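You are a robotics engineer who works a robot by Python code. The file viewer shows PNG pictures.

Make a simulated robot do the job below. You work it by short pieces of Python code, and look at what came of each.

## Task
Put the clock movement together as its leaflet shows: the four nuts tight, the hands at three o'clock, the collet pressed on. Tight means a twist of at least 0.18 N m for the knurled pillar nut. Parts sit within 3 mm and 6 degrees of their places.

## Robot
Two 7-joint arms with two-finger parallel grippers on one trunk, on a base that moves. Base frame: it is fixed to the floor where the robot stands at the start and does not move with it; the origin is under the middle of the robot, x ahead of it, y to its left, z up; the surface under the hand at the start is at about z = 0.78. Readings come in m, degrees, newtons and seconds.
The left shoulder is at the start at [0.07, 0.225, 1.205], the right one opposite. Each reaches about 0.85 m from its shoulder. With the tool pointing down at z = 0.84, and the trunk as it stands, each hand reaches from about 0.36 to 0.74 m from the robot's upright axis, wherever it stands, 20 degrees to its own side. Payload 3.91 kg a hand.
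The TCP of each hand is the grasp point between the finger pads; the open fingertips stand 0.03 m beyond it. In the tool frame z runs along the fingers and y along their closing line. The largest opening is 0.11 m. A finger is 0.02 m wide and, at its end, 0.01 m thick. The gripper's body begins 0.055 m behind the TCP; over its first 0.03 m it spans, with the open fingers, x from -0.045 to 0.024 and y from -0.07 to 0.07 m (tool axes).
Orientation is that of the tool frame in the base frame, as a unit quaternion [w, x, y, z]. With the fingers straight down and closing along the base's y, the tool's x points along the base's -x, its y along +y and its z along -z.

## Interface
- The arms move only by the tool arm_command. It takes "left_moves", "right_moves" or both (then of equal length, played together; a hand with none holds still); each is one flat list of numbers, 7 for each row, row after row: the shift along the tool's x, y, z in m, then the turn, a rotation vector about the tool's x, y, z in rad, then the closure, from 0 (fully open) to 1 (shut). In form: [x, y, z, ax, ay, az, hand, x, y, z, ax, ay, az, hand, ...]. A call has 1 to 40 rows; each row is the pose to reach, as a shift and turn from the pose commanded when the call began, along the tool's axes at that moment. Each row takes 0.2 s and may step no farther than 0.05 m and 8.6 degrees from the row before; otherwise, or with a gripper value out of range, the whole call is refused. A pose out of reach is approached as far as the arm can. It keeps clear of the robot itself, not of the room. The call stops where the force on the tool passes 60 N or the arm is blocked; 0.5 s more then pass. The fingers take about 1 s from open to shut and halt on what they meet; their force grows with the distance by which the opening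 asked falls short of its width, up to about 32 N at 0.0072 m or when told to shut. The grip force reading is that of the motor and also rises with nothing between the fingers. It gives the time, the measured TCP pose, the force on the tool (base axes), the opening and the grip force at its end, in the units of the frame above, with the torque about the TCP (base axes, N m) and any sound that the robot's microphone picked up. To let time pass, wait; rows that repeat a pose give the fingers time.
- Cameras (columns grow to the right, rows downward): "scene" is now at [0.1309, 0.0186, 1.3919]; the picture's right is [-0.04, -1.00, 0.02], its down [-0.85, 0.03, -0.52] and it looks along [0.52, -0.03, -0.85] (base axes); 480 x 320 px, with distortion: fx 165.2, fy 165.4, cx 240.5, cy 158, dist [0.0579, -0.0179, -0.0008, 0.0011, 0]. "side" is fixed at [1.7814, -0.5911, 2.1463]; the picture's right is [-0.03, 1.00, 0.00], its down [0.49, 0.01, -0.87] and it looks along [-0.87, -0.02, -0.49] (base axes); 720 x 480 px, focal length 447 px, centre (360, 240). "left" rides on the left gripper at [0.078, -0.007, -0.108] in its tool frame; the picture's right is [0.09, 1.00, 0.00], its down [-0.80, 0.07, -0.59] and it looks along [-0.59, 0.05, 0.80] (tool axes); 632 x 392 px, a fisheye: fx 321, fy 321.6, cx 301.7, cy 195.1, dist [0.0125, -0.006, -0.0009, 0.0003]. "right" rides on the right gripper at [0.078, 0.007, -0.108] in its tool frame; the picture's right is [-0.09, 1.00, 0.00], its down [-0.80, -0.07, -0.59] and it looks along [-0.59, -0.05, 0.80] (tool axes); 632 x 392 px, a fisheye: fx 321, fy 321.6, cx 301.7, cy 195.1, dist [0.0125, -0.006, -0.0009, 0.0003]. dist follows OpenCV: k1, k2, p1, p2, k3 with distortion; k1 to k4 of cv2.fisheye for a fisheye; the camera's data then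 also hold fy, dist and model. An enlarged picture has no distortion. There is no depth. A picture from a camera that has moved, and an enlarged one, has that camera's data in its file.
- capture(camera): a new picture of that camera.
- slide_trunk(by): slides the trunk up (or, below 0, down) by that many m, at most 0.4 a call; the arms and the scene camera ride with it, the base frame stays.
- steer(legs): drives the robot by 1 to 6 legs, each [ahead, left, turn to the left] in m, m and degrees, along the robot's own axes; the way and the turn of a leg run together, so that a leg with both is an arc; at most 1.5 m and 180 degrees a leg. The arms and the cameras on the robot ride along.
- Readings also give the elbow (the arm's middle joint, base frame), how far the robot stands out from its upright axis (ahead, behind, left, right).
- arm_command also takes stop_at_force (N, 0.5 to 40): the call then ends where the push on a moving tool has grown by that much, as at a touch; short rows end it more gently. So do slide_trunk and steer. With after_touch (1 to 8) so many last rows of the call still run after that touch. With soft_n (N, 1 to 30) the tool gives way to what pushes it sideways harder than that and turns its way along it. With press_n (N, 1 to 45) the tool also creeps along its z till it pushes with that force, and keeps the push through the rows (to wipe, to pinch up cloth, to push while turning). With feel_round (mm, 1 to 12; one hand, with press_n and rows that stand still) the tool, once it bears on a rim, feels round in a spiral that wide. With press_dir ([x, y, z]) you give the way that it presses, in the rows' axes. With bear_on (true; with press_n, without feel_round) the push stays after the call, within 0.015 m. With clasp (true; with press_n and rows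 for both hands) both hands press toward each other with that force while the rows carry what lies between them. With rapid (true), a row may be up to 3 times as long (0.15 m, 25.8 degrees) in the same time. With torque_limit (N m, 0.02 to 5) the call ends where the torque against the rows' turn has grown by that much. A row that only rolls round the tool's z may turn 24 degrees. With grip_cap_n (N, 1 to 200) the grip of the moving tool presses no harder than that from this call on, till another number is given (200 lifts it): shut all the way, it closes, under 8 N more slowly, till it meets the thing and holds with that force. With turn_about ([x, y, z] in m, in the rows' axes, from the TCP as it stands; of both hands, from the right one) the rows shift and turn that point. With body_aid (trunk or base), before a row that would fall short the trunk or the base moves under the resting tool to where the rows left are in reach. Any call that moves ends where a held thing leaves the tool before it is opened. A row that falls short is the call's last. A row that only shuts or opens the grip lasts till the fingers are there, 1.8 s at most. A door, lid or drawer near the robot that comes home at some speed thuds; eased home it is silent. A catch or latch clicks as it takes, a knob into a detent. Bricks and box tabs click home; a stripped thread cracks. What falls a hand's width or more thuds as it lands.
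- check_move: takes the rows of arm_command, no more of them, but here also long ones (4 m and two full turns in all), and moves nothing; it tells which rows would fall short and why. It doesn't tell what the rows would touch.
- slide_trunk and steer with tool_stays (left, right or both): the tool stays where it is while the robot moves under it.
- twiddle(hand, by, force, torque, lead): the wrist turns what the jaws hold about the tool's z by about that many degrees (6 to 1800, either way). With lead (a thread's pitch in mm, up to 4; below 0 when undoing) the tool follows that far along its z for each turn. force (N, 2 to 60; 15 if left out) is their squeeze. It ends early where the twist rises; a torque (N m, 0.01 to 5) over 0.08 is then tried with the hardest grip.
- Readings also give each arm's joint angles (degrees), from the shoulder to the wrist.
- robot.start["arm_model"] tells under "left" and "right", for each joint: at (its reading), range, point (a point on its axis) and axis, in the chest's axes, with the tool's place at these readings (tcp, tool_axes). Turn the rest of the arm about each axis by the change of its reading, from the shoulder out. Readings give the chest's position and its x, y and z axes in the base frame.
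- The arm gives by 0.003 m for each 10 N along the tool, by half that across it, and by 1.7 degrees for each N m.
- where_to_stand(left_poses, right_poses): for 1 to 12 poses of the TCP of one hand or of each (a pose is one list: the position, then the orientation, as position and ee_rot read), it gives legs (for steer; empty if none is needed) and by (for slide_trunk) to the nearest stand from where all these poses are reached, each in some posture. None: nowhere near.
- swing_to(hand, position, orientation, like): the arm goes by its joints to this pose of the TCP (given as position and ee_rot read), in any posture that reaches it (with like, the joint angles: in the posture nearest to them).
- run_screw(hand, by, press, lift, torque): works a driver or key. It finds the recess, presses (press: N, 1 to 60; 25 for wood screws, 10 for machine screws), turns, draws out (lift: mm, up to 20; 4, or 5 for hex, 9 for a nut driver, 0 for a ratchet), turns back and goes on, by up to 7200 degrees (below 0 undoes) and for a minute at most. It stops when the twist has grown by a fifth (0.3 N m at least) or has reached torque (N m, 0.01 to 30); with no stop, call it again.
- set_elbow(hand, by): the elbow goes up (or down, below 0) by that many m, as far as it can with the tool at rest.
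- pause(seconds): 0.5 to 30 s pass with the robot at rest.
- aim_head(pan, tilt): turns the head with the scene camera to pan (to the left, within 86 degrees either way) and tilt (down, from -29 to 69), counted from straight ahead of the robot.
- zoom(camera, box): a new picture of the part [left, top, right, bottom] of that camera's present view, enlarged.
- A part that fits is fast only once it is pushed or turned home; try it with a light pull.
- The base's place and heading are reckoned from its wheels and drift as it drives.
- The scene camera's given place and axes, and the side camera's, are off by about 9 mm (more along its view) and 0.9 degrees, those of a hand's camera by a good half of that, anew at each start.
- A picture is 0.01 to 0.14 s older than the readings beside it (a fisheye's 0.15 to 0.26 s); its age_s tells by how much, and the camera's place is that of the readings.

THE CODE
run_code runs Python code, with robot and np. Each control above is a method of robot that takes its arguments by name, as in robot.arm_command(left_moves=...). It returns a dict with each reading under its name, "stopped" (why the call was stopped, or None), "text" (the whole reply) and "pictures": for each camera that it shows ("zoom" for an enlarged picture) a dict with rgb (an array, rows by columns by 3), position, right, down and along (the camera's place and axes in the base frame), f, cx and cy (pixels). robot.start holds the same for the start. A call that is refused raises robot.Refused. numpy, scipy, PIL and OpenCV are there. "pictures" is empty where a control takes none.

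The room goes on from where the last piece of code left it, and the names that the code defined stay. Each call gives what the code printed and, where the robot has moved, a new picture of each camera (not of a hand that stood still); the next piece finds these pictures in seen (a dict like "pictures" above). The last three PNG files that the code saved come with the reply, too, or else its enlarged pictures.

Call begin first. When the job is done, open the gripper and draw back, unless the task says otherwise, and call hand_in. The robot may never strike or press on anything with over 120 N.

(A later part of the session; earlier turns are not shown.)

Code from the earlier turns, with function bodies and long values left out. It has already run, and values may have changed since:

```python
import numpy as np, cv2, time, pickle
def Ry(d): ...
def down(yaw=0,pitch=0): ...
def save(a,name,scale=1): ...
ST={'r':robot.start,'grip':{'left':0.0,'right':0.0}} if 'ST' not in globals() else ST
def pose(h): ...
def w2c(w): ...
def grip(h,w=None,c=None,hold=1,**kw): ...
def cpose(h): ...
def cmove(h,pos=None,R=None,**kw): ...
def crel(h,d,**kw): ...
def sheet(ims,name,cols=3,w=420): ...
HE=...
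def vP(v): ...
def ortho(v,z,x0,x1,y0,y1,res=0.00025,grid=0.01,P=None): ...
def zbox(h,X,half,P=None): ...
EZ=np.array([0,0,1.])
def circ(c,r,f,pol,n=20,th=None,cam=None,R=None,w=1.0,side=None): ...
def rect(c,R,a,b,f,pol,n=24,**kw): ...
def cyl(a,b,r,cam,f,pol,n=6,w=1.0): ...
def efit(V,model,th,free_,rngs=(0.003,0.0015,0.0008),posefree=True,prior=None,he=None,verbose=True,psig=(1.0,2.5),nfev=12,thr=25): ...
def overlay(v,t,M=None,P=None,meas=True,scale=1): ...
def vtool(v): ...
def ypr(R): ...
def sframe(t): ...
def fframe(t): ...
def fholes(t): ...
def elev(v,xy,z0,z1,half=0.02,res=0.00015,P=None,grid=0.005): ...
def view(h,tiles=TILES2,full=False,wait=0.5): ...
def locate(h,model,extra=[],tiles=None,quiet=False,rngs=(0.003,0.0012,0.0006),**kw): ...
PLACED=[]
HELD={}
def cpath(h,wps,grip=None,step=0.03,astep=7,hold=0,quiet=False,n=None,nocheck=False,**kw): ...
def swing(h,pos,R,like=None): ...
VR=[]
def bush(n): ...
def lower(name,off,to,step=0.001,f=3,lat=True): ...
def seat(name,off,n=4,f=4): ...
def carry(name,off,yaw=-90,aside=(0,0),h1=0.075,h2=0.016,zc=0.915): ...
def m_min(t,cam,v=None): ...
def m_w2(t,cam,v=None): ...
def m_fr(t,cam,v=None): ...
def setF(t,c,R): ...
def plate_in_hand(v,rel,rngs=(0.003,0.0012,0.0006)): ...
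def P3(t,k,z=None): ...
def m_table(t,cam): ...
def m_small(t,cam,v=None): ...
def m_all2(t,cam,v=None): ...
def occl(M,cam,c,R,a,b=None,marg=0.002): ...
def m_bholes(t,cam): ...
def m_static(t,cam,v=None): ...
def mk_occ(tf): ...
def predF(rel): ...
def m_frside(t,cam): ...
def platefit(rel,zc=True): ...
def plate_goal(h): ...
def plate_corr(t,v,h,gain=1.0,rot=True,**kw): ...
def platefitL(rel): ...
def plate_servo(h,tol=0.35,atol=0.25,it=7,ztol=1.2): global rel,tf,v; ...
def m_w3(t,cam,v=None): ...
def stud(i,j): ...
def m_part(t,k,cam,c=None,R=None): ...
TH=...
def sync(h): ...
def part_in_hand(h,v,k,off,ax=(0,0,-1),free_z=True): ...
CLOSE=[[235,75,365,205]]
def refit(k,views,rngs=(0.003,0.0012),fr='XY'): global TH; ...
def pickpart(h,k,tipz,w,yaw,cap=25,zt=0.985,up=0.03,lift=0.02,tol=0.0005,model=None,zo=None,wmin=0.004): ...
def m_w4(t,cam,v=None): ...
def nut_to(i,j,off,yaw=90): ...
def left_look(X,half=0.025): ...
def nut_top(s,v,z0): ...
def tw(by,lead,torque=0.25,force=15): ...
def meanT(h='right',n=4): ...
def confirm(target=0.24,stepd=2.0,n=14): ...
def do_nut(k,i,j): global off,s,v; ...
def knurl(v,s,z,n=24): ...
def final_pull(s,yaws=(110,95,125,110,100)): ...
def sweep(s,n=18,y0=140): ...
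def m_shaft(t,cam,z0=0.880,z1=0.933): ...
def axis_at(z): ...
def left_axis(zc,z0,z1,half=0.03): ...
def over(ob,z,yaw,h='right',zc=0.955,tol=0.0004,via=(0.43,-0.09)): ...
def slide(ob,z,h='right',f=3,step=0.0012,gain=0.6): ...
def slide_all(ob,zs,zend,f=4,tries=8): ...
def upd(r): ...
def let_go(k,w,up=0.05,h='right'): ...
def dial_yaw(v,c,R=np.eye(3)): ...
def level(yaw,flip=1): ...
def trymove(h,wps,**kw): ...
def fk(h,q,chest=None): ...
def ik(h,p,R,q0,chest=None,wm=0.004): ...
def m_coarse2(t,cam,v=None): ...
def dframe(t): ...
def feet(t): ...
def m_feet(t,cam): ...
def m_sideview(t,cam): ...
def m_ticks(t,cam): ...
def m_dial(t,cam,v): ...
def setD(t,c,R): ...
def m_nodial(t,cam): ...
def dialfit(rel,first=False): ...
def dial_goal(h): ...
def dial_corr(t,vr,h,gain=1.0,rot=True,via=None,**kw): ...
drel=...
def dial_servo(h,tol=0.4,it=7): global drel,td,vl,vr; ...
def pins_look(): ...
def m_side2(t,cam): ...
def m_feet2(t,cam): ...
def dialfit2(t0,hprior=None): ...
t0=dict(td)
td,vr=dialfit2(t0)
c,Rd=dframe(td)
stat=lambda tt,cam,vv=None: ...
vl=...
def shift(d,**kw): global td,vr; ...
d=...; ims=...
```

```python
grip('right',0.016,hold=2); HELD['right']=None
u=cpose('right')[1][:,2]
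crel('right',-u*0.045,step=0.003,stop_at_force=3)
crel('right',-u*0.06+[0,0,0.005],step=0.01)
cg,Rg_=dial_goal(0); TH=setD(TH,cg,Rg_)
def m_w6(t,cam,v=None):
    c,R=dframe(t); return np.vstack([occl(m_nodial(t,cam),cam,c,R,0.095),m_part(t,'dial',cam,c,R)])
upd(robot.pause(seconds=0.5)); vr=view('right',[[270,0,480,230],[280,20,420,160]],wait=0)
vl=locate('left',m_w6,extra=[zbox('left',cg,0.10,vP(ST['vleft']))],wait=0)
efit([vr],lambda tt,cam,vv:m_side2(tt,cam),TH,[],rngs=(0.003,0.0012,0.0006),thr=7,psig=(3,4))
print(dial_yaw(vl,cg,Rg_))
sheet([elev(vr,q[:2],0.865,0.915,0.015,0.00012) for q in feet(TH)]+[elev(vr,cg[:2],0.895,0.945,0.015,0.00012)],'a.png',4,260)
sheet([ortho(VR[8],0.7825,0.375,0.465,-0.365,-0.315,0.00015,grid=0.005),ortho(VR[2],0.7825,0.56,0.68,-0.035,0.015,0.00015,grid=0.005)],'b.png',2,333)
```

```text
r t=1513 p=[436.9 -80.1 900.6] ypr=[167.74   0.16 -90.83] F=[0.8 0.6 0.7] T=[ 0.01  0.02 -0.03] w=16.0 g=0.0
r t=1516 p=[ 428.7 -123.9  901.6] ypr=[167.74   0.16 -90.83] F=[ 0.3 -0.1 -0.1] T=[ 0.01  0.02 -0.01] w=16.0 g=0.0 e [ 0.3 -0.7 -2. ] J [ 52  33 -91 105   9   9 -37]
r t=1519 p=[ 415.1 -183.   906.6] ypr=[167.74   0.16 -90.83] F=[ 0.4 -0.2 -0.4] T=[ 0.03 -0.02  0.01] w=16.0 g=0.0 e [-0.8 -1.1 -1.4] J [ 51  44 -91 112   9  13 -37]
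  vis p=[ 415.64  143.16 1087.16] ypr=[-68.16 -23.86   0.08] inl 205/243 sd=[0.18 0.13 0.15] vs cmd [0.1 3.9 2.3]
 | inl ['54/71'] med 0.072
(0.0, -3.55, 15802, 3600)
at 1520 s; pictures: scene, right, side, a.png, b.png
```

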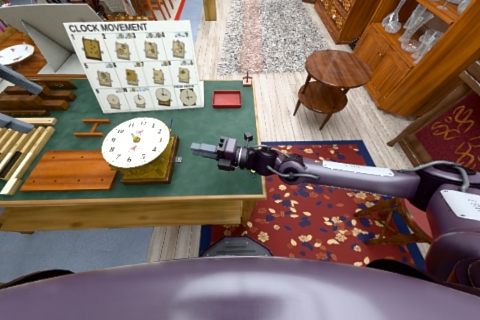

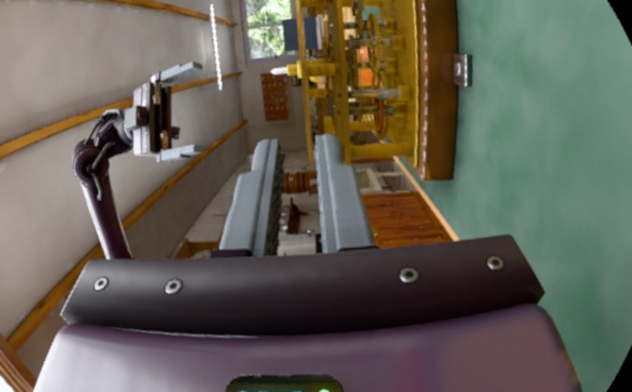

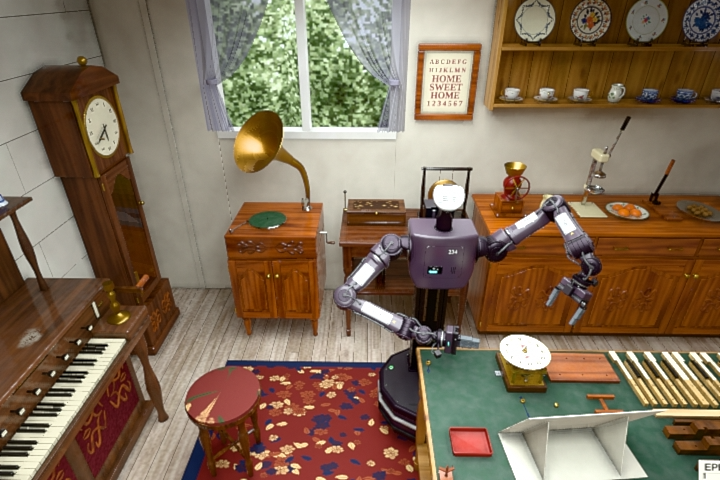

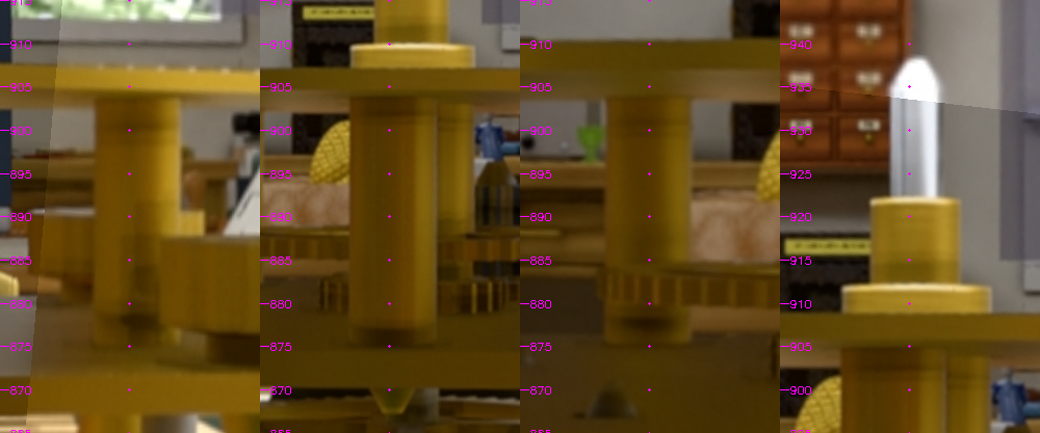

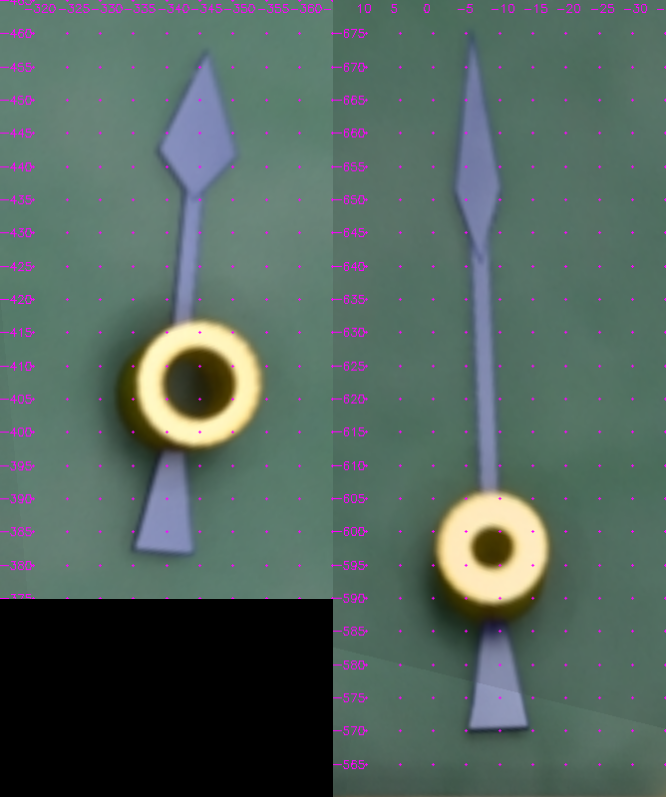

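```python
PLACED.append('dial') if 'dial' not in PLACED else None
TH.update(hhyaw=-4.84,mhyaw=2.26)
Robs=cpose('right')[1]; Pobs=cpose('right')[0]
cpath('right',[([0.42,-0.30,0.95],None),([0.46,-0.60,0.98],level(88,-1))])
ch=(np.array(ST['r']['chest position'])+[0,0.018,0],np.array(ST['r']['chest axes']).T)
def iks(name,p,R):
    o=[]
    for q0 in ([105,30,-120,100,-60,10,ypr(R)[0]+160 if ypr(R)[0]<30 else ypr(R)[0]-200],):
        x=ik('left',np.array(p),R,np.array(q0,float),ch); o.append(f'{np.round(x[0])} {x[1]:.3f} {x[2]:.0f}')
    print(name,*o)
for y in (-5,-95,-185): iks(f'hh pick {y}',[0.406,-0.3416,0.813],down(y)); iks(f'   place {y-85}',[0.457,0.0186,0.943],down(y-85)); iks('   high',[0.457,0.0186,0.985],down(y-85))
for lean in (0,8,14): 
    R=Ry(lean)@down(-178); iks(f'mh pick lean {lean} z={np.round(R[:,2],2)}',[0.598,-0.009,0.813],R); iks('   place',[0.46,0.0186,0.953],R)
for y in (-90,-135,-180): iks(f'col {y}',[0.6125,0.109,0.815],down(y))
```

```text
r t=1524 p=[ 461.4 -599.5  978.3] ypr=[177.81  -0.08 -90.  ] F=[-0.1 -0.2 -0.7] T=[ 0.    0.01 -0.02] w=16.0 g=0.0 e [ 1.4  0.5 -1.7] J [ 58  84 -80  88  -2  84 -24]
hh pick -5 [  91.    1. -103.   88.  -76.    1.  172.] 0.003 0
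   place -90 [ 131.   53. -132.  108.  -75.   21.   49.] 0.001 9
   high [ 139.   50. -136.  107.  -76.   27.   48.] 0.001 8
hh pick -95 [ 102.   -3. -115.   91.  -64.   12.   89.] 0.000 20
   place -180 [ 131.   53. -132.  108.  -75.   21.  -41.] 0.001 9
   high [ 139.   50. -136.  107.  -76.   27.  -42.] 0.001 8
hh pick -185 [ 102.   -3. -115.   91.  -63.   12.   -1.] 0.000 20
   place -270 [ 132.   53. -133.  108.  -75.   21. -131.] 0.001 9
   high [ 140.   50. -136.  107.  -76.   27. -132.] 0.001 8
mh pick lean 0 z=[ 0.  0. -1.] [  97.   29. -120.   62.  -68.   18.  -53.] 0.000 16
   place [ 133.   52. -133.  107.  -75.   22.  -40.] 0.001 9
mh pick lean 8 z=[-0.14  0.   -0.99] [  97.   19. -130.   49.  -72.   34.  -58.] 0.001 12
   place [ 133.   44. -137.  100.  -76.   32.  -43.] 0.001 8
mh pick lean 14 z=[-0.24  0.   -0.97] [  94.    9. -143.   35.  -73.   52.  -63.] 0.005 4
   place [ 132.   38. -141.   95.  -77.   40.  -46.] 0.001 6
col -90 [  94.   32. -122.   45.  -70.   24.   16.] 0.001 14
col -135 [  94.   32. -122.   45.  -70.   24.  -29.] 0.001 14
col -180 [  94.   32. -122.   45.  -70.   24.  -74.] 0.001 14
at 1524 s; pictures: scene, right, side
```

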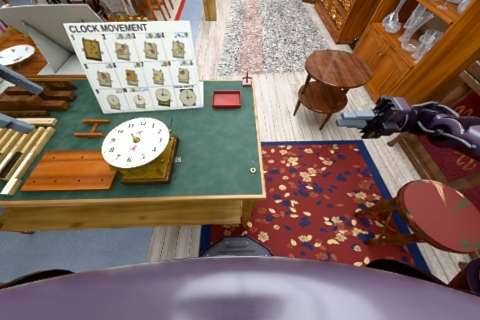

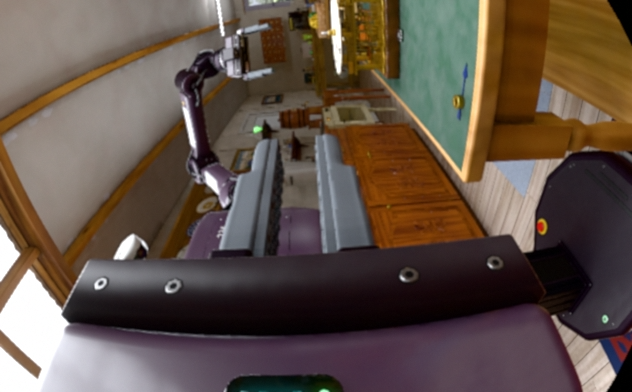

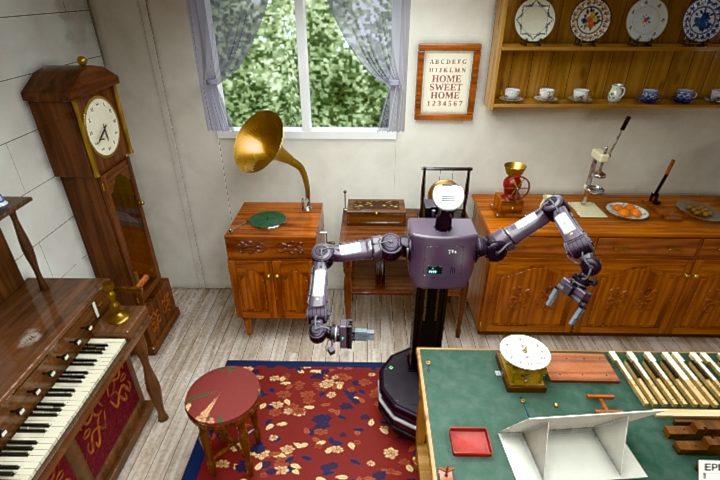

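```python
import inspect
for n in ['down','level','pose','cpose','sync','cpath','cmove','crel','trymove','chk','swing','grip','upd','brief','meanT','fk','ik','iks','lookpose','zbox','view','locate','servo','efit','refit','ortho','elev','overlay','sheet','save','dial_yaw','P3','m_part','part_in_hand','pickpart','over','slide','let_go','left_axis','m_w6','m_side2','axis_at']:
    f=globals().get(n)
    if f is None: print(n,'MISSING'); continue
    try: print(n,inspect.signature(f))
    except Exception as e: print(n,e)
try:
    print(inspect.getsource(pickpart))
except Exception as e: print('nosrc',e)
print({k:round(float(v),2) for k,v in TH.items() if k[:2] in('hh','mh','co')})
print(PLACED,HELD,CLOSE)
print(pose('left'),pose('right'))
from PIL import Image
Image.fromarray(np.zeros((8,8,3),np.uint8)).save('t.png')
```

```text
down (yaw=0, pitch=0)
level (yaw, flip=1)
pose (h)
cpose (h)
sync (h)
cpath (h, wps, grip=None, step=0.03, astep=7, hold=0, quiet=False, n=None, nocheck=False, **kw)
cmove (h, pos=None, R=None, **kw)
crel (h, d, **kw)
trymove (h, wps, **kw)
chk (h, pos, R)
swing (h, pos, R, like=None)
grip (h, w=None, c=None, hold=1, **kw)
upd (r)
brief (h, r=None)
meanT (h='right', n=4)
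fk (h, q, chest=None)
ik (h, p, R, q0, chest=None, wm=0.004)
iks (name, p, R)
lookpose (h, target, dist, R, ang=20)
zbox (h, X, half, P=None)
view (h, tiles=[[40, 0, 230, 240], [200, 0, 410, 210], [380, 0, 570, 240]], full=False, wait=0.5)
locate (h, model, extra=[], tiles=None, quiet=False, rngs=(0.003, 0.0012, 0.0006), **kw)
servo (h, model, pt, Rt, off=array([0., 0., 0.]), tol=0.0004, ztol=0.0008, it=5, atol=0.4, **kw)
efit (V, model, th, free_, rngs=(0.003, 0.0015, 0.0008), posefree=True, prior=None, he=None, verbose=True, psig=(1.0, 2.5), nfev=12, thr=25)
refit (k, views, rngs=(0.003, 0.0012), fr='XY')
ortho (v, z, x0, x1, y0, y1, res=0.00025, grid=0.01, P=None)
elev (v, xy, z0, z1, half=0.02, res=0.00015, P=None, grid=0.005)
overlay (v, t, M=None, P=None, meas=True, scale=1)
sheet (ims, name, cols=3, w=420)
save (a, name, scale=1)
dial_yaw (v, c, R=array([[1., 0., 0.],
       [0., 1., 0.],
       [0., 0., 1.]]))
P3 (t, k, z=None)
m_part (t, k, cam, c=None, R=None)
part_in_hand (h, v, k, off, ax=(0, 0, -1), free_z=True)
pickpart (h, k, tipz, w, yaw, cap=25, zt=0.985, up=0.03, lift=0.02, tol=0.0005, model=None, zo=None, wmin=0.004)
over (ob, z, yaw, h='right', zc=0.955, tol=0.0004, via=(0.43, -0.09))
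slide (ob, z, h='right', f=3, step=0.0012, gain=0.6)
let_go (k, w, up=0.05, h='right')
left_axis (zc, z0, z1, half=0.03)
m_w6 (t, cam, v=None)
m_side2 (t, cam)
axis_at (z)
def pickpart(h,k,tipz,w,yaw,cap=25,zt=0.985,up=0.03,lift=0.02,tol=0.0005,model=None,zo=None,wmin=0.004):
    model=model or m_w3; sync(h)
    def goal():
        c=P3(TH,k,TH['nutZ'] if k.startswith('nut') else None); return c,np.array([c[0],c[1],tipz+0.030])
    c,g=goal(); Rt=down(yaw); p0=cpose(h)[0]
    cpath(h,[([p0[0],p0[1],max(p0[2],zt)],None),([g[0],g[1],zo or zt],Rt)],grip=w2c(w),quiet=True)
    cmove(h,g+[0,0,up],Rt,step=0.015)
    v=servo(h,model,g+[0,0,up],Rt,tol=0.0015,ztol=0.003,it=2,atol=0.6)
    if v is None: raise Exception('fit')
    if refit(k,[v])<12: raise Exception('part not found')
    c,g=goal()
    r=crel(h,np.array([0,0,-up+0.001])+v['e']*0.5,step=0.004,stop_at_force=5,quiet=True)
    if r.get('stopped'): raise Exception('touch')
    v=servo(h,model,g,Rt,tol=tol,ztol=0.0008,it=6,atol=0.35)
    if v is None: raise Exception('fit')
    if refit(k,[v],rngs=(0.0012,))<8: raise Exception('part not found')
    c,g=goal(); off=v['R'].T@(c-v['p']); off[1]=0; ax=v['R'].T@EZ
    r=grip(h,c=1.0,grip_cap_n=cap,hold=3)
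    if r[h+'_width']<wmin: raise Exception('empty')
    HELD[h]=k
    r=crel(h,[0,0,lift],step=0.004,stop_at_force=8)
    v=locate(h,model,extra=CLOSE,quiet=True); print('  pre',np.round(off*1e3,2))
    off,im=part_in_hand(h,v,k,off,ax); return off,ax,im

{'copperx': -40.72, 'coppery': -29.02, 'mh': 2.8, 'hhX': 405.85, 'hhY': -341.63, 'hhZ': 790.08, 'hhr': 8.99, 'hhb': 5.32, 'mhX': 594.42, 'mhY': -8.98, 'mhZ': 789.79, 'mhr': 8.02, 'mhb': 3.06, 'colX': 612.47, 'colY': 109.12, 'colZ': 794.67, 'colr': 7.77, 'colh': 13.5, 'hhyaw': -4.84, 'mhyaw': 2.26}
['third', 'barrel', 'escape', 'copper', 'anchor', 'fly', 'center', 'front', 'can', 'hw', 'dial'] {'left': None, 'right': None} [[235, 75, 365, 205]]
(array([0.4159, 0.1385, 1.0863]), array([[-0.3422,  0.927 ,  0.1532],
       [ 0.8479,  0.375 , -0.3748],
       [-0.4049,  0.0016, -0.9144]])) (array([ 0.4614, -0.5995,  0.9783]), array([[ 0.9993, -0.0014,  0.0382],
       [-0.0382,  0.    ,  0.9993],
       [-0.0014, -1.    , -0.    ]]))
at 1524 s; pictures: t.png
```

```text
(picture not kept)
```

```python
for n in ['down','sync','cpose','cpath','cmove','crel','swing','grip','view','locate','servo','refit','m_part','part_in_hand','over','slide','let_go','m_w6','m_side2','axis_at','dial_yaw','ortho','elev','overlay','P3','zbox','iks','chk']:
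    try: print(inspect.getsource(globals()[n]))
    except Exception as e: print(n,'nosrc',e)
Image.fromarray(np.zeros((8,8,3),np.uint8)).save('t.png')
```

```text
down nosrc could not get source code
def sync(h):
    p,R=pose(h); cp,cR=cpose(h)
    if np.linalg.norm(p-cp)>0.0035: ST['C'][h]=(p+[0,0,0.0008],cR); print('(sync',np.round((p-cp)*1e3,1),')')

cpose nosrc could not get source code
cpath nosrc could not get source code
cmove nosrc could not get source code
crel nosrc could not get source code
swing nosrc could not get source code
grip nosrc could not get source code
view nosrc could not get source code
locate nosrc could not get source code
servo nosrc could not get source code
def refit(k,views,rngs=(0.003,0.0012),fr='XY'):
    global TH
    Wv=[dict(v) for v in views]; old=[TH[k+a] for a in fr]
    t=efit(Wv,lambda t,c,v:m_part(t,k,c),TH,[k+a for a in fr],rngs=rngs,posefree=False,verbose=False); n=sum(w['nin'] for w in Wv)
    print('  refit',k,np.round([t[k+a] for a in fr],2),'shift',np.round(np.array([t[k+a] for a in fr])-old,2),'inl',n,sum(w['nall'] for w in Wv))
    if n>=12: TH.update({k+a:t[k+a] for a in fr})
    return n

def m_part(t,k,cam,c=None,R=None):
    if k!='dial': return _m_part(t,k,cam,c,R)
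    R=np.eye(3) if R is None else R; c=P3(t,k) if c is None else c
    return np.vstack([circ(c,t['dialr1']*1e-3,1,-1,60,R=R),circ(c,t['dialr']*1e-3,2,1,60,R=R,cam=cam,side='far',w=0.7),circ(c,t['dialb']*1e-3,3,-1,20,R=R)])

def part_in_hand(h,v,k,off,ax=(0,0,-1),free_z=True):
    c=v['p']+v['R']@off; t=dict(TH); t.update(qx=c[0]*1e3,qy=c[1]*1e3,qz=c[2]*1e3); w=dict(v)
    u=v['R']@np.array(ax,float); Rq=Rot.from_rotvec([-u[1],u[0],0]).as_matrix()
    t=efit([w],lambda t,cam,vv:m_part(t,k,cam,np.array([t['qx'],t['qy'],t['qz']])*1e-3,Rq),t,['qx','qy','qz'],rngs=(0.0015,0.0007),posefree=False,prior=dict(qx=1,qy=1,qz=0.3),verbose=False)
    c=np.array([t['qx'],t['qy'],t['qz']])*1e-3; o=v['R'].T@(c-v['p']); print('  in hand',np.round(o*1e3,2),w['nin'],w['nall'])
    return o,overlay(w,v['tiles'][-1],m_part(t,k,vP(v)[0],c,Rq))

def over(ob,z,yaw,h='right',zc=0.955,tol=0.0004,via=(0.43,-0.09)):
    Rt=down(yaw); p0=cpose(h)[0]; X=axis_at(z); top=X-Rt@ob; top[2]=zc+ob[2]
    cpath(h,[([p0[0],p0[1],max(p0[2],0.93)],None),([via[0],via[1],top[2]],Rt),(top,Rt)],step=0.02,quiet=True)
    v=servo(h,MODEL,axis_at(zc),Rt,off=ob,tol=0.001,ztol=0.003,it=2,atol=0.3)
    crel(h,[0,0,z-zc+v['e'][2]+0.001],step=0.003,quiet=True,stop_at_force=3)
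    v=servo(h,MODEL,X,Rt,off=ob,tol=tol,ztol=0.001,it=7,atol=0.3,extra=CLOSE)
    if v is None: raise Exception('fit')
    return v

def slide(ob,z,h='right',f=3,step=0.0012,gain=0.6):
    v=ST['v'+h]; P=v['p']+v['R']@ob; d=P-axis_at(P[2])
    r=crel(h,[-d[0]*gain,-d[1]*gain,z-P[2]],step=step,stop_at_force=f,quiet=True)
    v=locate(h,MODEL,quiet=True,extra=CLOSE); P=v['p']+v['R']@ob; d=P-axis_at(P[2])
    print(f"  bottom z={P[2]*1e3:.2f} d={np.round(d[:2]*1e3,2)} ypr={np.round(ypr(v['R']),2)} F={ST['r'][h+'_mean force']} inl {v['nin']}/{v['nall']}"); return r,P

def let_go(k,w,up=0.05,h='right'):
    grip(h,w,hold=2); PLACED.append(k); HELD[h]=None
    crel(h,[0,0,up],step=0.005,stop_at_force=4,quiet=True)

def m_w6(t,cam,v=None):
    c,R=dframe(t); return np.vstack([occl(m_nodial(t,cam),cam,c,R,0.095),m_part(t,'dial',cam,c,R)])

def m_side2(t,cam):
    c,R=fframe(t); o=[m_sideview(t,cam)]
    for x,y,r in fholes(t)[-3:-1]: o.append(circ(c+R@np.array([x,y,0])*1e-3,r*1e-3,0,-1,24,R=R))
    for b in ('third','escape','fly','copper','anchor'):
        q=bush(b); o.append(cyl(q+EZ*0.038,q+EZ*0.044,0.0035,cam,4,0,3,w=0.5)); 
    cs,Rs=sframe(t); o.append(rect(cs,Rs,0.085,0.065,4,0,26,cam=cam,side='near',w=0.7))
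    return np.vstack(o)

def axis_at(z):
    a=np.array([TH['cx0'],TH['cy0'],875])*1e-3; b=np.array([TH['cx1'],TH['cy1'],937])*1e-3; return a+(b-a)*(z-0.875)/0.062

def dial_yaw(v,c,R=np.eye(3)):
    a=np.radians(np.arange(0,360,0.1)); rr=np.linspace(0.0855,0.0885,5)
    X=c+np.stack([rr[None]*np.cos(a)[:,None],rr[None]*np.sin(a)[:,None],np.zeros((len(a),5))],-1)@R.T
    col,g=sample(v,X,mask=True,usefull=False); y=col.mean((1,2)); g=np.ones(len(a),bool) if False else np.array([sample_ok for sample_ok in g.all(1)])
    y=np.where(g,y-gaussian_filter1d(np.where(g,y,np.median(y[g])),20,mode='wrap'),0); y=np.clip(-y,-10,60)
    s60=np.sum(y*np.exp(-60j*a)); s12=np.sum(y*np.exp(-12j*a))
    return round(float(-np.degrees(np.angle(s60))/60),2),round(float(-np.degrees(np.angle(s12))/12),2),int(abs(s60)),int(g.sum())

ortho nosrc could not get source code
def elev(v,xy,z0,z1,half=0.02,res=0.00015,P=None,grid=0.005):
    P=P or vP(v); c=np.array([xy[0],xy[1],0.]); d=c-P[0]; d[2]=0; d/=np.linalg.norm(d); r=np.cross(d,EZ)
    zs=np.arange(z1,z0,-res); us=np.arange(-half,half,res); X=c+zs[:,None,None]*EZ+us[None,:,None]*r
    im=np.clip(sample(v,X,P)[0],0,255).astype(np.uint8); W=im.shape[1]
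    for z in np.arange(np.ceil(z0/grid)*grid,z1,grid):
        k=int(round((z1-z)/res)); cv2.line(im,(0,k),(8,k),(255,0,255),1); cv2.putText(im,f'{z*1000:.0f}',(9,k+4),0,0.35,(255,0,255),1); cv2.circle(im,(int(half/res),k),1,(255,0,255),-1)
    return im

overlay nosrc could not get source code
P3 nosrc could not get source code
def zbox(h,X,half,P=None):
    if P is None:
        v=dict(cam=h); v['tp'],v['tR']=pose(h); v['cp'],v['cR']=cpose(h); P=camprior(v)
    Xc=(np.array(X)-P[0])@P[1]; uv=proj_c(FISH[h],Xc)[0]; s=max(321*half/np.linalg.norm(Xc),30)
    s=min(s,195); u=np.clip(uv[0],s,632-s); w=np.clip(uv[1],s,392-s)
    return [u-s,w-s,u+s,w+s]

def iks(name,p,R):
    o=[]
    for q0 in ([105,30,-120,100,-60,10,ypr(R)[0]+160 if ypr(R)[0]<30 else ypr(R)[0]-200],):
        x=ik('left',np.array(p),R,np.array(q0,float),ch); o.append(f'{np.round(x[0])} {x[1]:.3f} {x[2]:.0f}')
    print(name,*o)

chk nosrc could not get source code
at 1524 s; pictures: t.png
```

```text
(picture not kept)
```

```python
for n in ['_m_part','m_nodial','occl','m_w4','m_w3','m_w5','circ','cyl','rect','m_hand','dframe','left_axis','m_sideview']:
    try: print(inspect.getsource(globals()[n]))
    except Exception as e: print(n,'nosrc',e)
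r=robot.capture(camera='side'); a=r['pictures']['side']['rgb']
r2=robot.capture(camera='scene'); b=r2['pictures']['scene']['rgb']
r3=robot.capture(camera='left'); c=r3['pictures']['left']['rgb']
Image.fromarray(a).save('a.png'); Image.fromarray(b).resize((960,640)).save('b.png'); Image.fromarray(c).save('c.png')
print(ST['r'].keys())
```

```text
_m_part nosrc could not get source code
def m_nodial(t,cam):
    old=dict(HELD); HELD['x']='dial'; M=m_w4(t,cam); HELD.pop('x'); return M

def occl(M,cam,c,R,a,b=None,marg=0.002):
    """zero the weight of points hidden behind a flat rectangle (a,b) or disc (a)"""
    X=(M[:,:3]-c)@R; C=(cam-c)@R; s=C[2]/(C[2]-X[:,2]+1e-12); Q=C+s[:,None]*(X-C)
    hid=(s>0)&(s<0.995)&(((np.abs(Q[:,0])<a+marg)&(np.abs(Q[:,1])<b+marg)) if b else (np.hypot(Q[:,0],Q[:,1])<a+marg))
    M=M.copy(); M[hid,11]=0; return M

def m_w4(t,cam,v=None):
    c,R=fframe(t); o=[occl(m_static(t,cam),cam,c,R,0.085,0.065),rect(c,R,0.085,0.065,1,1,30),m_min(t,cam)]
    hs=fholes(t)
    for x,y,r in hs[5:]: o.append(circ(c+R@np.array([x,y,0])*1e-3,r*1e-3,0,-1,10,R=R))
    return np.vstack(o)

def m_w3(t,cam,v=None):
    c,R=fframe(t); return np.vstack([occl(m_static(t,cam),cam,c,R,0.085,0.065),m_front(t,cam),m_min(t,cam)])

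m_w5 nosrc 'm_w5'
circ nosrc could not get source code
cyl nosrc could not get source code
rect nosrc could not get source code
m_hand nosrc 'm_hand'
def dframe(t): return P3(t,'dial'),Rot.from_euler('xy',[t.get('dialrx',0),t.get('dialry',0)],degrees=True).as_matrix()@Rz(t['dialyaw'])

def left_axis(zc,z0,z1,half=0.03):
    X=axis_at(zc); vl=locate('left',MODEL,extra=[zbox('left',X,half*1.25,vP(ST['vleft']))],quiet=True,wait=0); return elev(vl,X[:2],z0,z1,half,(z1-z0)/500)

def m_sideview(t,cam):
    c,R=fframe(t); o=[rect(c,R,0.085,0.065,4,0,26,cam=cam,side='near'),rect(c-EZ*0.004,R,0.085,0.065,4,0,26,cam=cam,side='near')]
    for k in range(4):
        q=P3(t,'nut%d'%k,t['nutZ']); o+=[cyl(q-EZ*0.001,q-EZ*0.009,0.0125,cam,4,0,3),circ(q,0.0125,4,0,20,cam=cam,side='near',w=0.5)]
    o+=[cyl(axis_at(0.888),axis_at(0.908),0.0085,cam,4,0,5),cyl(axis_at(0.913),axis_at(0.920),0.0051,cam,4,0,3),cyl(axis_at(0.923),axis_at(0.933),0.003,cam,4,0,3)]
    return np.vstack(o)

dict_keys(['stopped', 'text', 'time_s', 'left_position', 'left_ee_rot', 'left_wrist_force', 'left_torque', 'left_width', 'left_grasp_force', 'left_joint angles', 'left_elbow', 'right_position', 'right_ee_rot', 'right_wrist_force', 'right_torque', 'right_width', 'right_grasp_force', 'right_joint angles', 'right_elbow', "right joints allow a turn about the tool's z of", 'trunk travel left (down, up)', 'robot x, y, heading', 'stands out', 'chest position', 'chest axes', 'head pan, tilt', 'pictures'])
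at 1524 s; pictures: a.png, b.png, c.png
```

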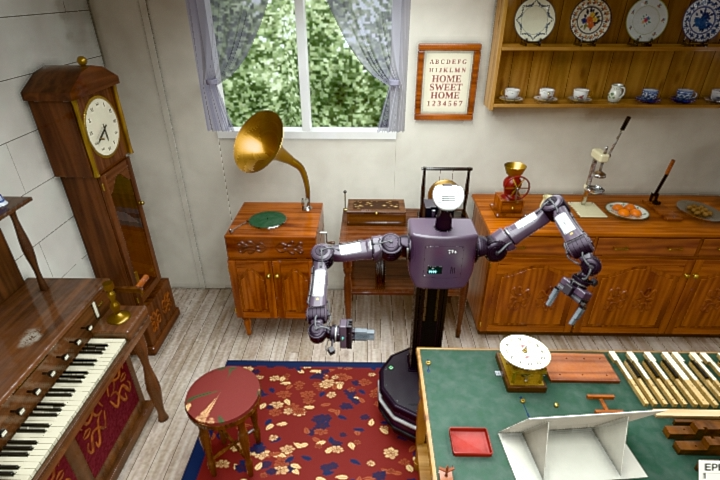

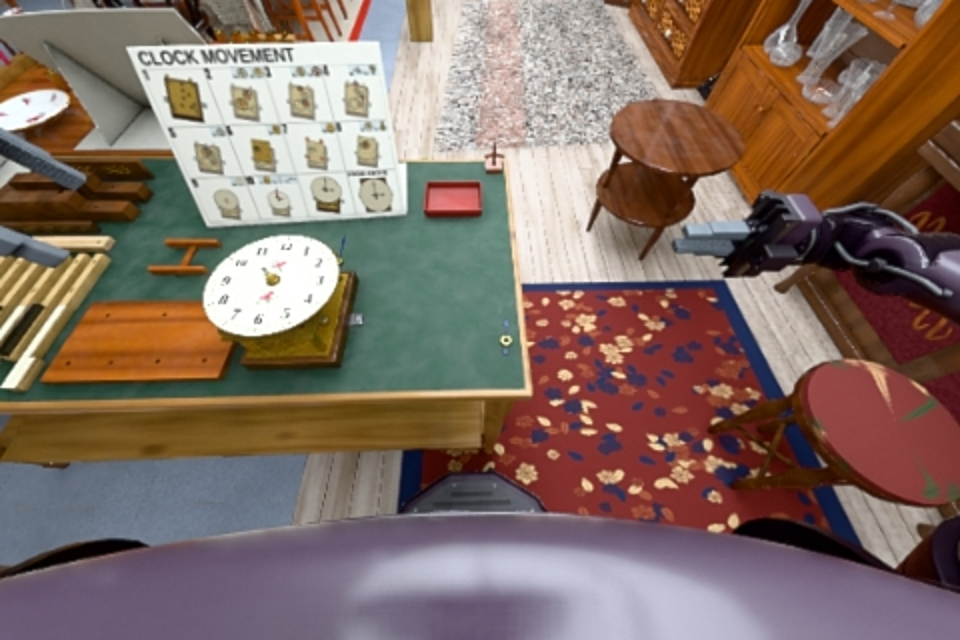

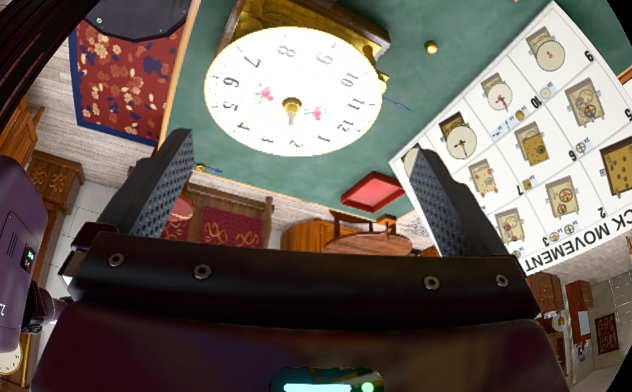

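```python
z=robot.zoom(camera='scene',box=[95,80,205,118]); Image.fromarray(z['pictures']['zoom']['rgb']).save('a.png')
z=robot.zoom(camera='left',box=[420,10,600,190]); Image.fromarray(z['pictures']['zoom']['rgb']).save('b.png')
print(ST['r']['left_joint angles'], ST['r']['chest position'])
```

```text
[8.4, 129.6, -7.9, 103.3, -58.7, 56.8, 49.7] [0.004, -0.2746, 1.1422]
at 1524 s; pictures: a.png, b.png
```

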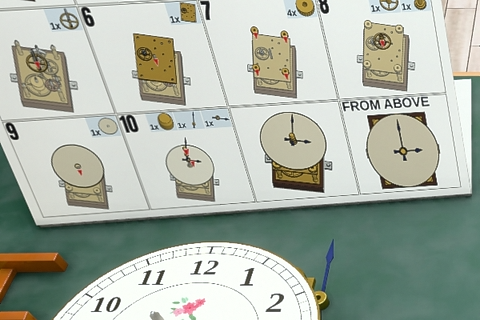

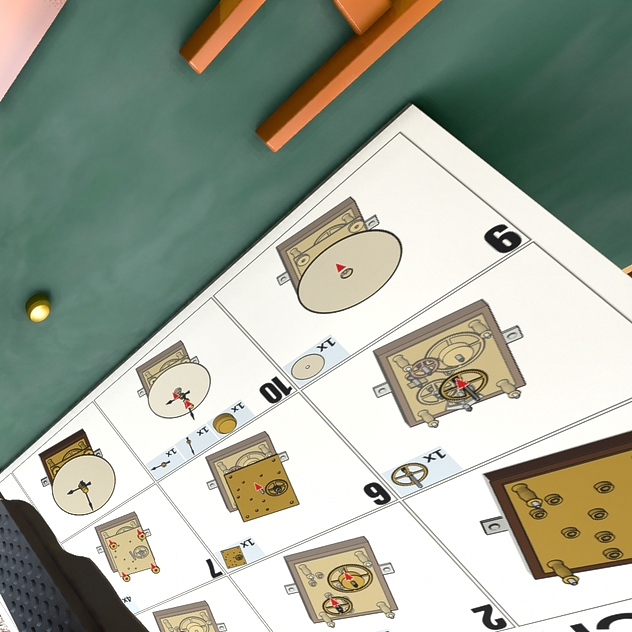

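```python
MODEL=m_w6
print(ch if 'ch' in globals() else None)
am=robot.start['arm_model']['left']; print(type(am), am if len(str(am))<2500 else str(am)[:2500])
q0=np.array(ST['r']['left_joint angles']); print(fk('left',q0,ch))
for p,R in [((0.42,-0.15,1.06),down(-95,-20)),((0.42,-0.15,1.06),down(-95,0)),((0.42,-0.15,1.06),down(-95,20)),((0.42,-0.25,1.06),down(-95,0)),((0.42,-0.25,1.06),down(-95,-20)),((0.42,0.0,1.08),down(-68,-24))]:
    x=ik('left',np.array(p),R,np.array([110,20,-120,100,-65,15,70.]),ch); print(p,np.round(ypr(R)),np.round(x[0]),x[1:])
Image.fromarray(np.zeros((8,8,3),np.uint8)).save('t.png')
```

```text
(array([ 0.004 , -0.2566,  1.1422]), array([[ 1.    , -0.0033,  0.0028],
       [ 0.0033,  1.    , -0.0002],
       [-0.0028,  0.0002,  1.    ]]))
<class 'dict'> {'at': [145.95, 46.16, -133.19, 105.12, -83.74, 33.88, 136.35], 'range': [[-66.0, 170.0], [-23.0, 147.0], [-147.0, 147.0], [2.0, 144.0], [-84.0, 84.0], [-115.0, 115.0], [-172.0, 172.0]], 'point': [[0.0651, 0.1364, 0.0007], [0.0651, 0.2064, 0.0018], [0.0998, 0.2705, 0.0546], [0.1979, 0.41, 0.1787], [0.4182, 0.229, 0.16], [0.4489, 0.2597, 0.0988], [0.4492, 0.2614, 0.0438]], 'axis': [[0.0001, -0.9999, -0.0155], [-0.8308, -0.0087, 0.5564], [-0.3854, -0.7123, -0.5866], [0.331, 0.4866, -0.8085], [-0.5967, -0.5557, -0.5788], [-0.6905, 0.7231, 0.0177], [-0.0066, -0.0308, 0.9995]], 'slides': [False, False, False, False, False, False, False], 'tcp': [0.4501, 0.2656, -0.0911], 'tool_axes': [[-1.0, -0.0002, -0.0067], [-0.0004, 0.9995, 0.0308], [0.0066, 0.0308, -0.9995]]}
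(array([0.4111, 0.1396, 1.0919]), array([[-0.3412,  0.9268,  0.1568],
       [ 0.854 ,  0.3753, -0.3602],
       [-0.3928,  0.011 , -0.9196]]), array([[ 0.0687, -0.12  ,  1.1427],
       [ 0.0684, -0.05  ,  1.1438],
       [ 0.0597,  0.0184,  1.2016],
       [ 0.0593,  0.1799,  1.3374],
       [ 0.3443,  0.1703,  1.3198],
       [ 0.3814,  0.2081,  1.2666],
       [ 0.3899,  0.1883,  1.216 ]]))
(0.42, -0.15, 1.06) [-95. -20.   0.] [ 136.   48. -114.  115.  -66.   41.   69.] (np.float64(0.0002981860646050596), np.float64(18.142279091202084))
(0.42, -0.15, 1.06) [-95.   0.   0.] [ 146.   29. -123.  112.  -69.   43.   72.] (np.float64(0.00045476473920493996), np.float64(14.842224053710694))
(0.42, -0.15, 1.06) [-95.  20.   0.] [ 152.    8. -131.  109.  -71.   48.   72.] (np.float64(0.0006596084410254933), np.float64(12.816643857957487))
(0.42, -0.25, 1.06) [-95.   0.   0.] [ 142.   14. -117.  104.  -64.   46.   83.] (np.float64(0.0003020725803867466), np.float64(19.52055204784473))
(0.42, -0.25, 1.06) [-95. -20.   0.] [ 130.   33. -107.  111.  -60.   38.   83.] (np.float64(0.0001314482765673828), np.float64(24.18957709390667))
(0.42, 0.0, 1.08) [-68. -24.   0.] [ 151.   72. -125.  115.  -81.   37.   69.] (np.float64(0.001868450365549397), np.float64(3.0690777912579676))
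at 1524 s; pictures: t.png
```

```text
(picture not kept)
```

```python
r=robot.pause(seconds=0.5); print(r['text']); upd(r)
print(robot.start.get('chest position'),robot.start.get('chest axes'))
Image.fromarray(np.zeros((8,8,3),np.uint8)).save('t.png')
```

```text
time_s: 1524.3
left_position: [0.4159, 0.1385, 1.0862]
left_ee_rot: [0.172, 0.547, 0.811, -0.115]
left_wrist_force: [0.6, 0.2, 0.4]
left_mean force: [-0.11, -0.17, -0.12]
left_torque: [0.01, -0.01, -0.02]
left_width: 0.1099
left_grasp_force: 0.0
left_joint angles: [8.4, 129.6, -7.9, 103.3, -58.7, 56.8, 49.7]
left_elbow: [0.0591, 0.1854, 1.3278]
right_position: [0.4614, -0.5996, 0.9784]
right_ee_rot: [-0.707, 0.707, -0.014, 0.013]
right_wrist_force: [0.9, -0.2, 0.1]
right_mean force: [-0.04, -0.01, -0.39]
right_torque: [0.02, 0.0, -0.02]
right_width: 0.016
right_grasp_force: 0.0
right_joint angles: [58.4, 84.0, -80.3, 88.0, -1.8, 83.9, -23.8]
right_elbow: [0.1203, -0.7946, 1.1152]
trunk travel left (down, up): [-0.632, 0.308]
robot x, y, heading: [0.0044, -0.2763, 0.2]
stands out: [0.557, 0.265, 0.548, 0.575]
chest position: [0.004, -0.2746, 1.1422]
chest axes: [[1.0, 0.0033, -0.0028], [-0.0033, 1.0, 0.0003], [0.0028, -0.0003, 1.0]]
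head pan, tilt: [-2.2, 58.3]
[0.0052, 0.017, 1.2076] [[1.0, -0.0001, -0.0041], [0.0, 0.9999, -0.0155], [0.0041, 0.0155, 0.9999]]
at 1524 s; pictures: scene, side, t.png
```

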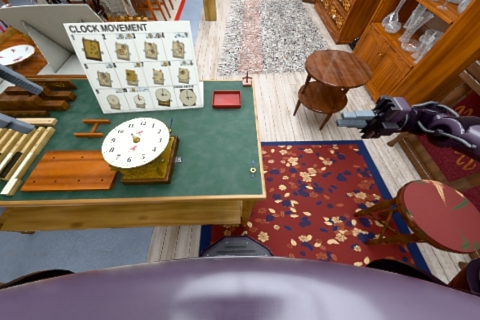

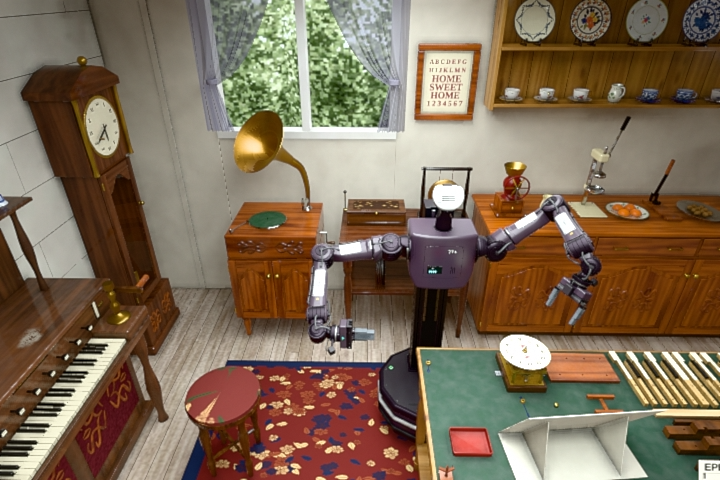

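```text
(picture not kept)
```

```python
q0=np.array(ST['r']['left_joint angles'])
for p,R in [((0.42,-0.15,1.06),down(-95,-20)),((0.42,-0.05,1.09),down(-95,-25)),((0.42,0.1,1.09),down(-80,-25))]:
    x=ik('left',np.array(p),R,np.array([110,20,-120,100,-65,15,70.]),ch); q1=x[0]; print(p,np.round(q1),x[1:])
    for s in np.linspace(0,1,7):
        P,Rr,J=fk('left',q0+(q1-q0)*s,ch); print('  ',np.round(P,3),np.round(P+Rr[:,2]*0.03,3),'elbow',np.round(J[3],2))
Image.fromarray(np.zeros((8,8,3),np.uint8)).save('t.png')
```

```text
(0.42, -0.15, 1.06) [ 136.   48. -114.  115.  -66.   41.   69.] (np.float64(0.0002981860646050596), np.float64(18.142279091202084))
   [0.411 0.14  1.092] [0.416 0.129 1.064] elbow [0.06 0.18 1.34]
   [0.398 0.146 1.065] [0.406 0.13  1.041] elbow [0.02 0.22 1.26]
   [0.413 0.094 1.039] [0.421 0.072 1.019] elbow [0.04 0.25 1.19]
   [0.434 0.005 1.037] [ 0.438 -0.019  1.02 ] elbow [0.09 0.25 1.15]
   [ 0.436 -0.086  1.05 ] [ 0.436 -0.109  1.031] elbow [0.16 0.24 1.16]
   [ 0.424 -0.145  1.057] [ 0.421 -0.163  1.034] elbow [0.21 0.2  1.21]
   [ 0.42 -0.15  1.06] [ 0.419 -0.16   1.032] elbow [0.22 0.16 1.3 ]
(0.42, -0.05, 1.09) [ 148.   60. -127.  110.  -75.   50.   48.] (np.float64(0.0011310008865704111), np.float64(8.675255803917139))
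   [0.411 0.14  1.092] [0.416 0.129 1.064] elbow [0.06 0.18 1.34]
   [0.388 0.16  1.072] [0.396 0.144 1.048] elbow [0.01 0.22 1.27]
   [0.395 0.123 1.046] [0.403 0.102 1.026] elbow [0.02 0.24 1.2 ]
   [0.415 0.053 1.04 ] [0.42  0.029 1.023] elbow [0.06 0.25 1.16]
   [ 0.424 -0.018  1.052] [ 0.425 -0.042  1.034] elbow [0.12 0.25 1.16]
   [ 0.423 -0.059  1.068] [ 0.42  -0.079  1.046] elbow [0.16 0.23 1.21]
   [ 0.42 -0.05  1.09] [ 0.419 -0.063  1.063] elbow [0.16 0.2  1.28]
(0.42, 0.1, 1.09) [ 163.   68. -147.   98.  -84.   45.   36.] (np.float64(0.22980996358103858), np.float64(1.4210854715202004e-14))
   [0.411 0.14  1.092] [0.416 0.129 1.064] elbow [0.06 0.18 1.34]
   [0.38  0.187 1.073] [0.389 0.172 1.049] elbow [0.   0.21 1.27]
   [0.382 0.171 1.035] [0.392 0.152 1.015] elbow [0.   0.24 1.2 ]
   [0.407 0.118 1.015] [0.415 0.096 0.997] elbow [0.04 0.25 1.15]
   [0.43  0.067 1.02 ] [0.434 0.044 1.001] elbow [0.09 0.25 1.16]
   [0.441 0.051 1.042] [0.443 0.032 1.019] elbow [0.13 0.24 1.2 ]
   [0.437 0.087 1.084] [0.44  0.074 1.057] elbow [0.12 0.22 1.26]
at 1524 s; pictures: t.png
```

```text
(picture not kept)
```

```python
r=swing('left',np.array([0.42,-0.15,1.06]),down(-95,-20),like=[136,48,-114,115,-66,41,69])
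print(ST['r']['left_joint angles'],pose('left')[0],ypr(pose('left')[1]))
c=P3(TH,'hh')
cpath('left',[([0.41,-0.25,1.0],down(-95,-10)),([c[0],c[1],0.89],down(-94.84))],grip=w2c(0.040))
print(ST['r']['left_joint angles'],pose('left')[0],ypr(pose('left')[1]))
v=view('left',tiles=[zbox('left',c,0.05)],full=True)
print(v.keys())
save(ortho(v,0.7825,c[0]-0.04,c[0]+0.07,c[1]-0.04,c[1]+0.04,0.0002),'a.png')
```

```text
l t=1529 p=[ 419.8 -149.8 1060.8] ypr=[-95.   -20.22  -0.1 ] F=[-0.8  0.4  0. ] T=[-0.03  0.    0.  ] w=109.9 g=0.1 J [ 133   49 -109  115  -70   40   68] elbow [0.2277, 0.1675, 1.2777]
[133.1, 49.3, -109.2, 115.4, -70.3, 40.2, 68.4] [ 0.4198 -0.1498  1.0608] [-95.005  -20.2219  -0.0955]
l t=1532 p=[ 405.4 -341.7  890.2] ypr=[-94.7   0.    0. ] F=[ 0.  -0.5  0. ] T=[ 0.03 -0.02 -0.02] w=39.8 g=0.0 e [-0.4 -0.1  0.2] J [ 115   -1 -113   97  -64   22   93]
[114.9, -1.3, -112.9, 96.8, -63.7, 21.9, 93.3] [ 0.4054 -0.3417  0.8902] [-94.6977   0.       0.    ]
dict_keys(['tiles', 'cam', 'full', 'tp', 'tR', 'cp', 'cR', 'w'])
at 1532 s; pictures: scene, left, side, a.png
```

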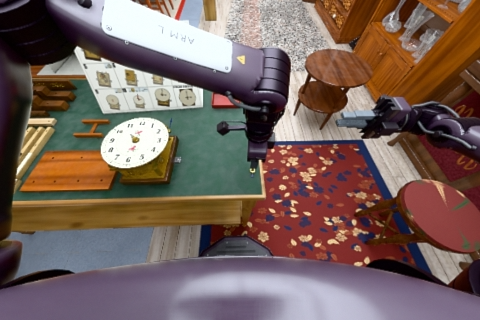

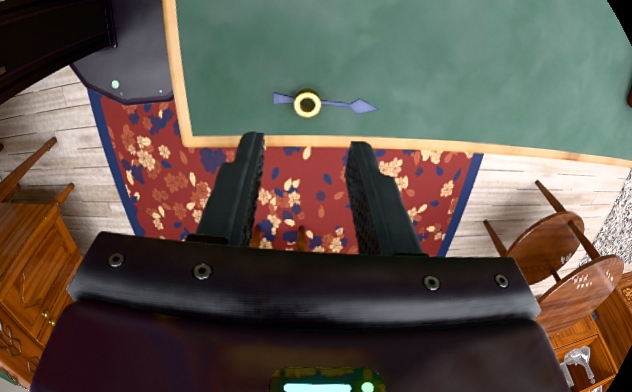

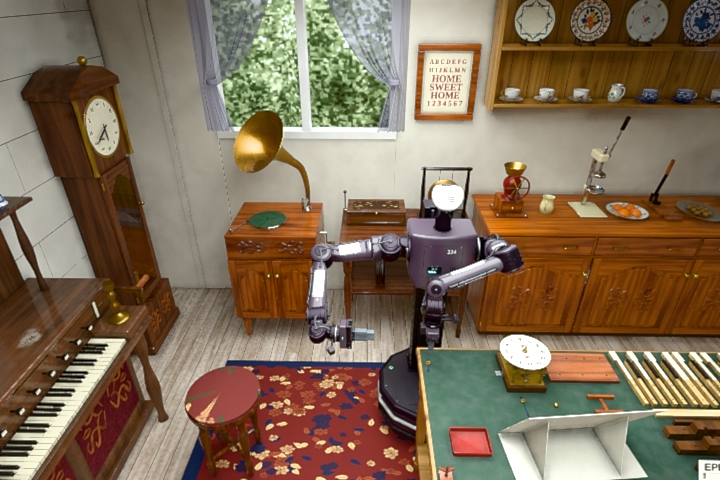

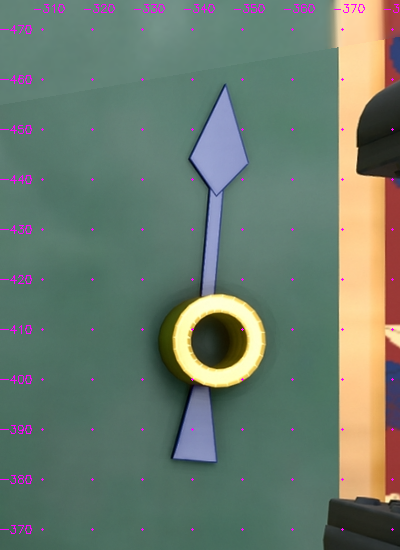

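```python
refit('hh',[v])
c=P3(TH,'hh'); Rt=down(-94.8)
cmove('left',[c[0],c[1],0.830],Rt,step=0.012,grip=w2c(0.027))
v1=view('left',tiles=[zbox('left',c,0.05),CLOSE[0]],full=True)
refit('hh',[v1]); print(v1['tp'],ypr(v1['tR']),v1['cp'])
c=P3(TH,'hh')
sheet([ortho(v1,0.7825,c[0]-0.04,c[0]+0.07,c[1]-0.04,c[1]+0.04,0.0002),overlay(v1,v1['tiles'][-1],m_part(TH,'hh',vP(v1)[0])),elev(v1,c[:2],0.775,0.800,0.02,0.0001)],'a.png',w=520)
```

```text
refit hh [ 407.63 -342.49] shift [ 1.78 -0.87] inl 34 34
l t=1534 p=[ 407.8 -343.   829.5] ypr=[-94.7   -0.01  -0.16] F=[-0.1  0.2  0.3] T=[-0.01  0.   -0.01] w=26.7 g=0.1 e [ 0.2 -0.5 -0.5] J [ 108   -4 -117   94  -60   16   92]
  refit hh [ 408.48 -343.27] shift [ 0.84 -0.77] inl 34 34
[ 0.4076 -0.3427  0.8294] [-94.6977  -0.0066  -0.1618] [ 0.4076 -0.3425  0.83  ]
at 1534 s; pictures: scene, left, side, a.png
```

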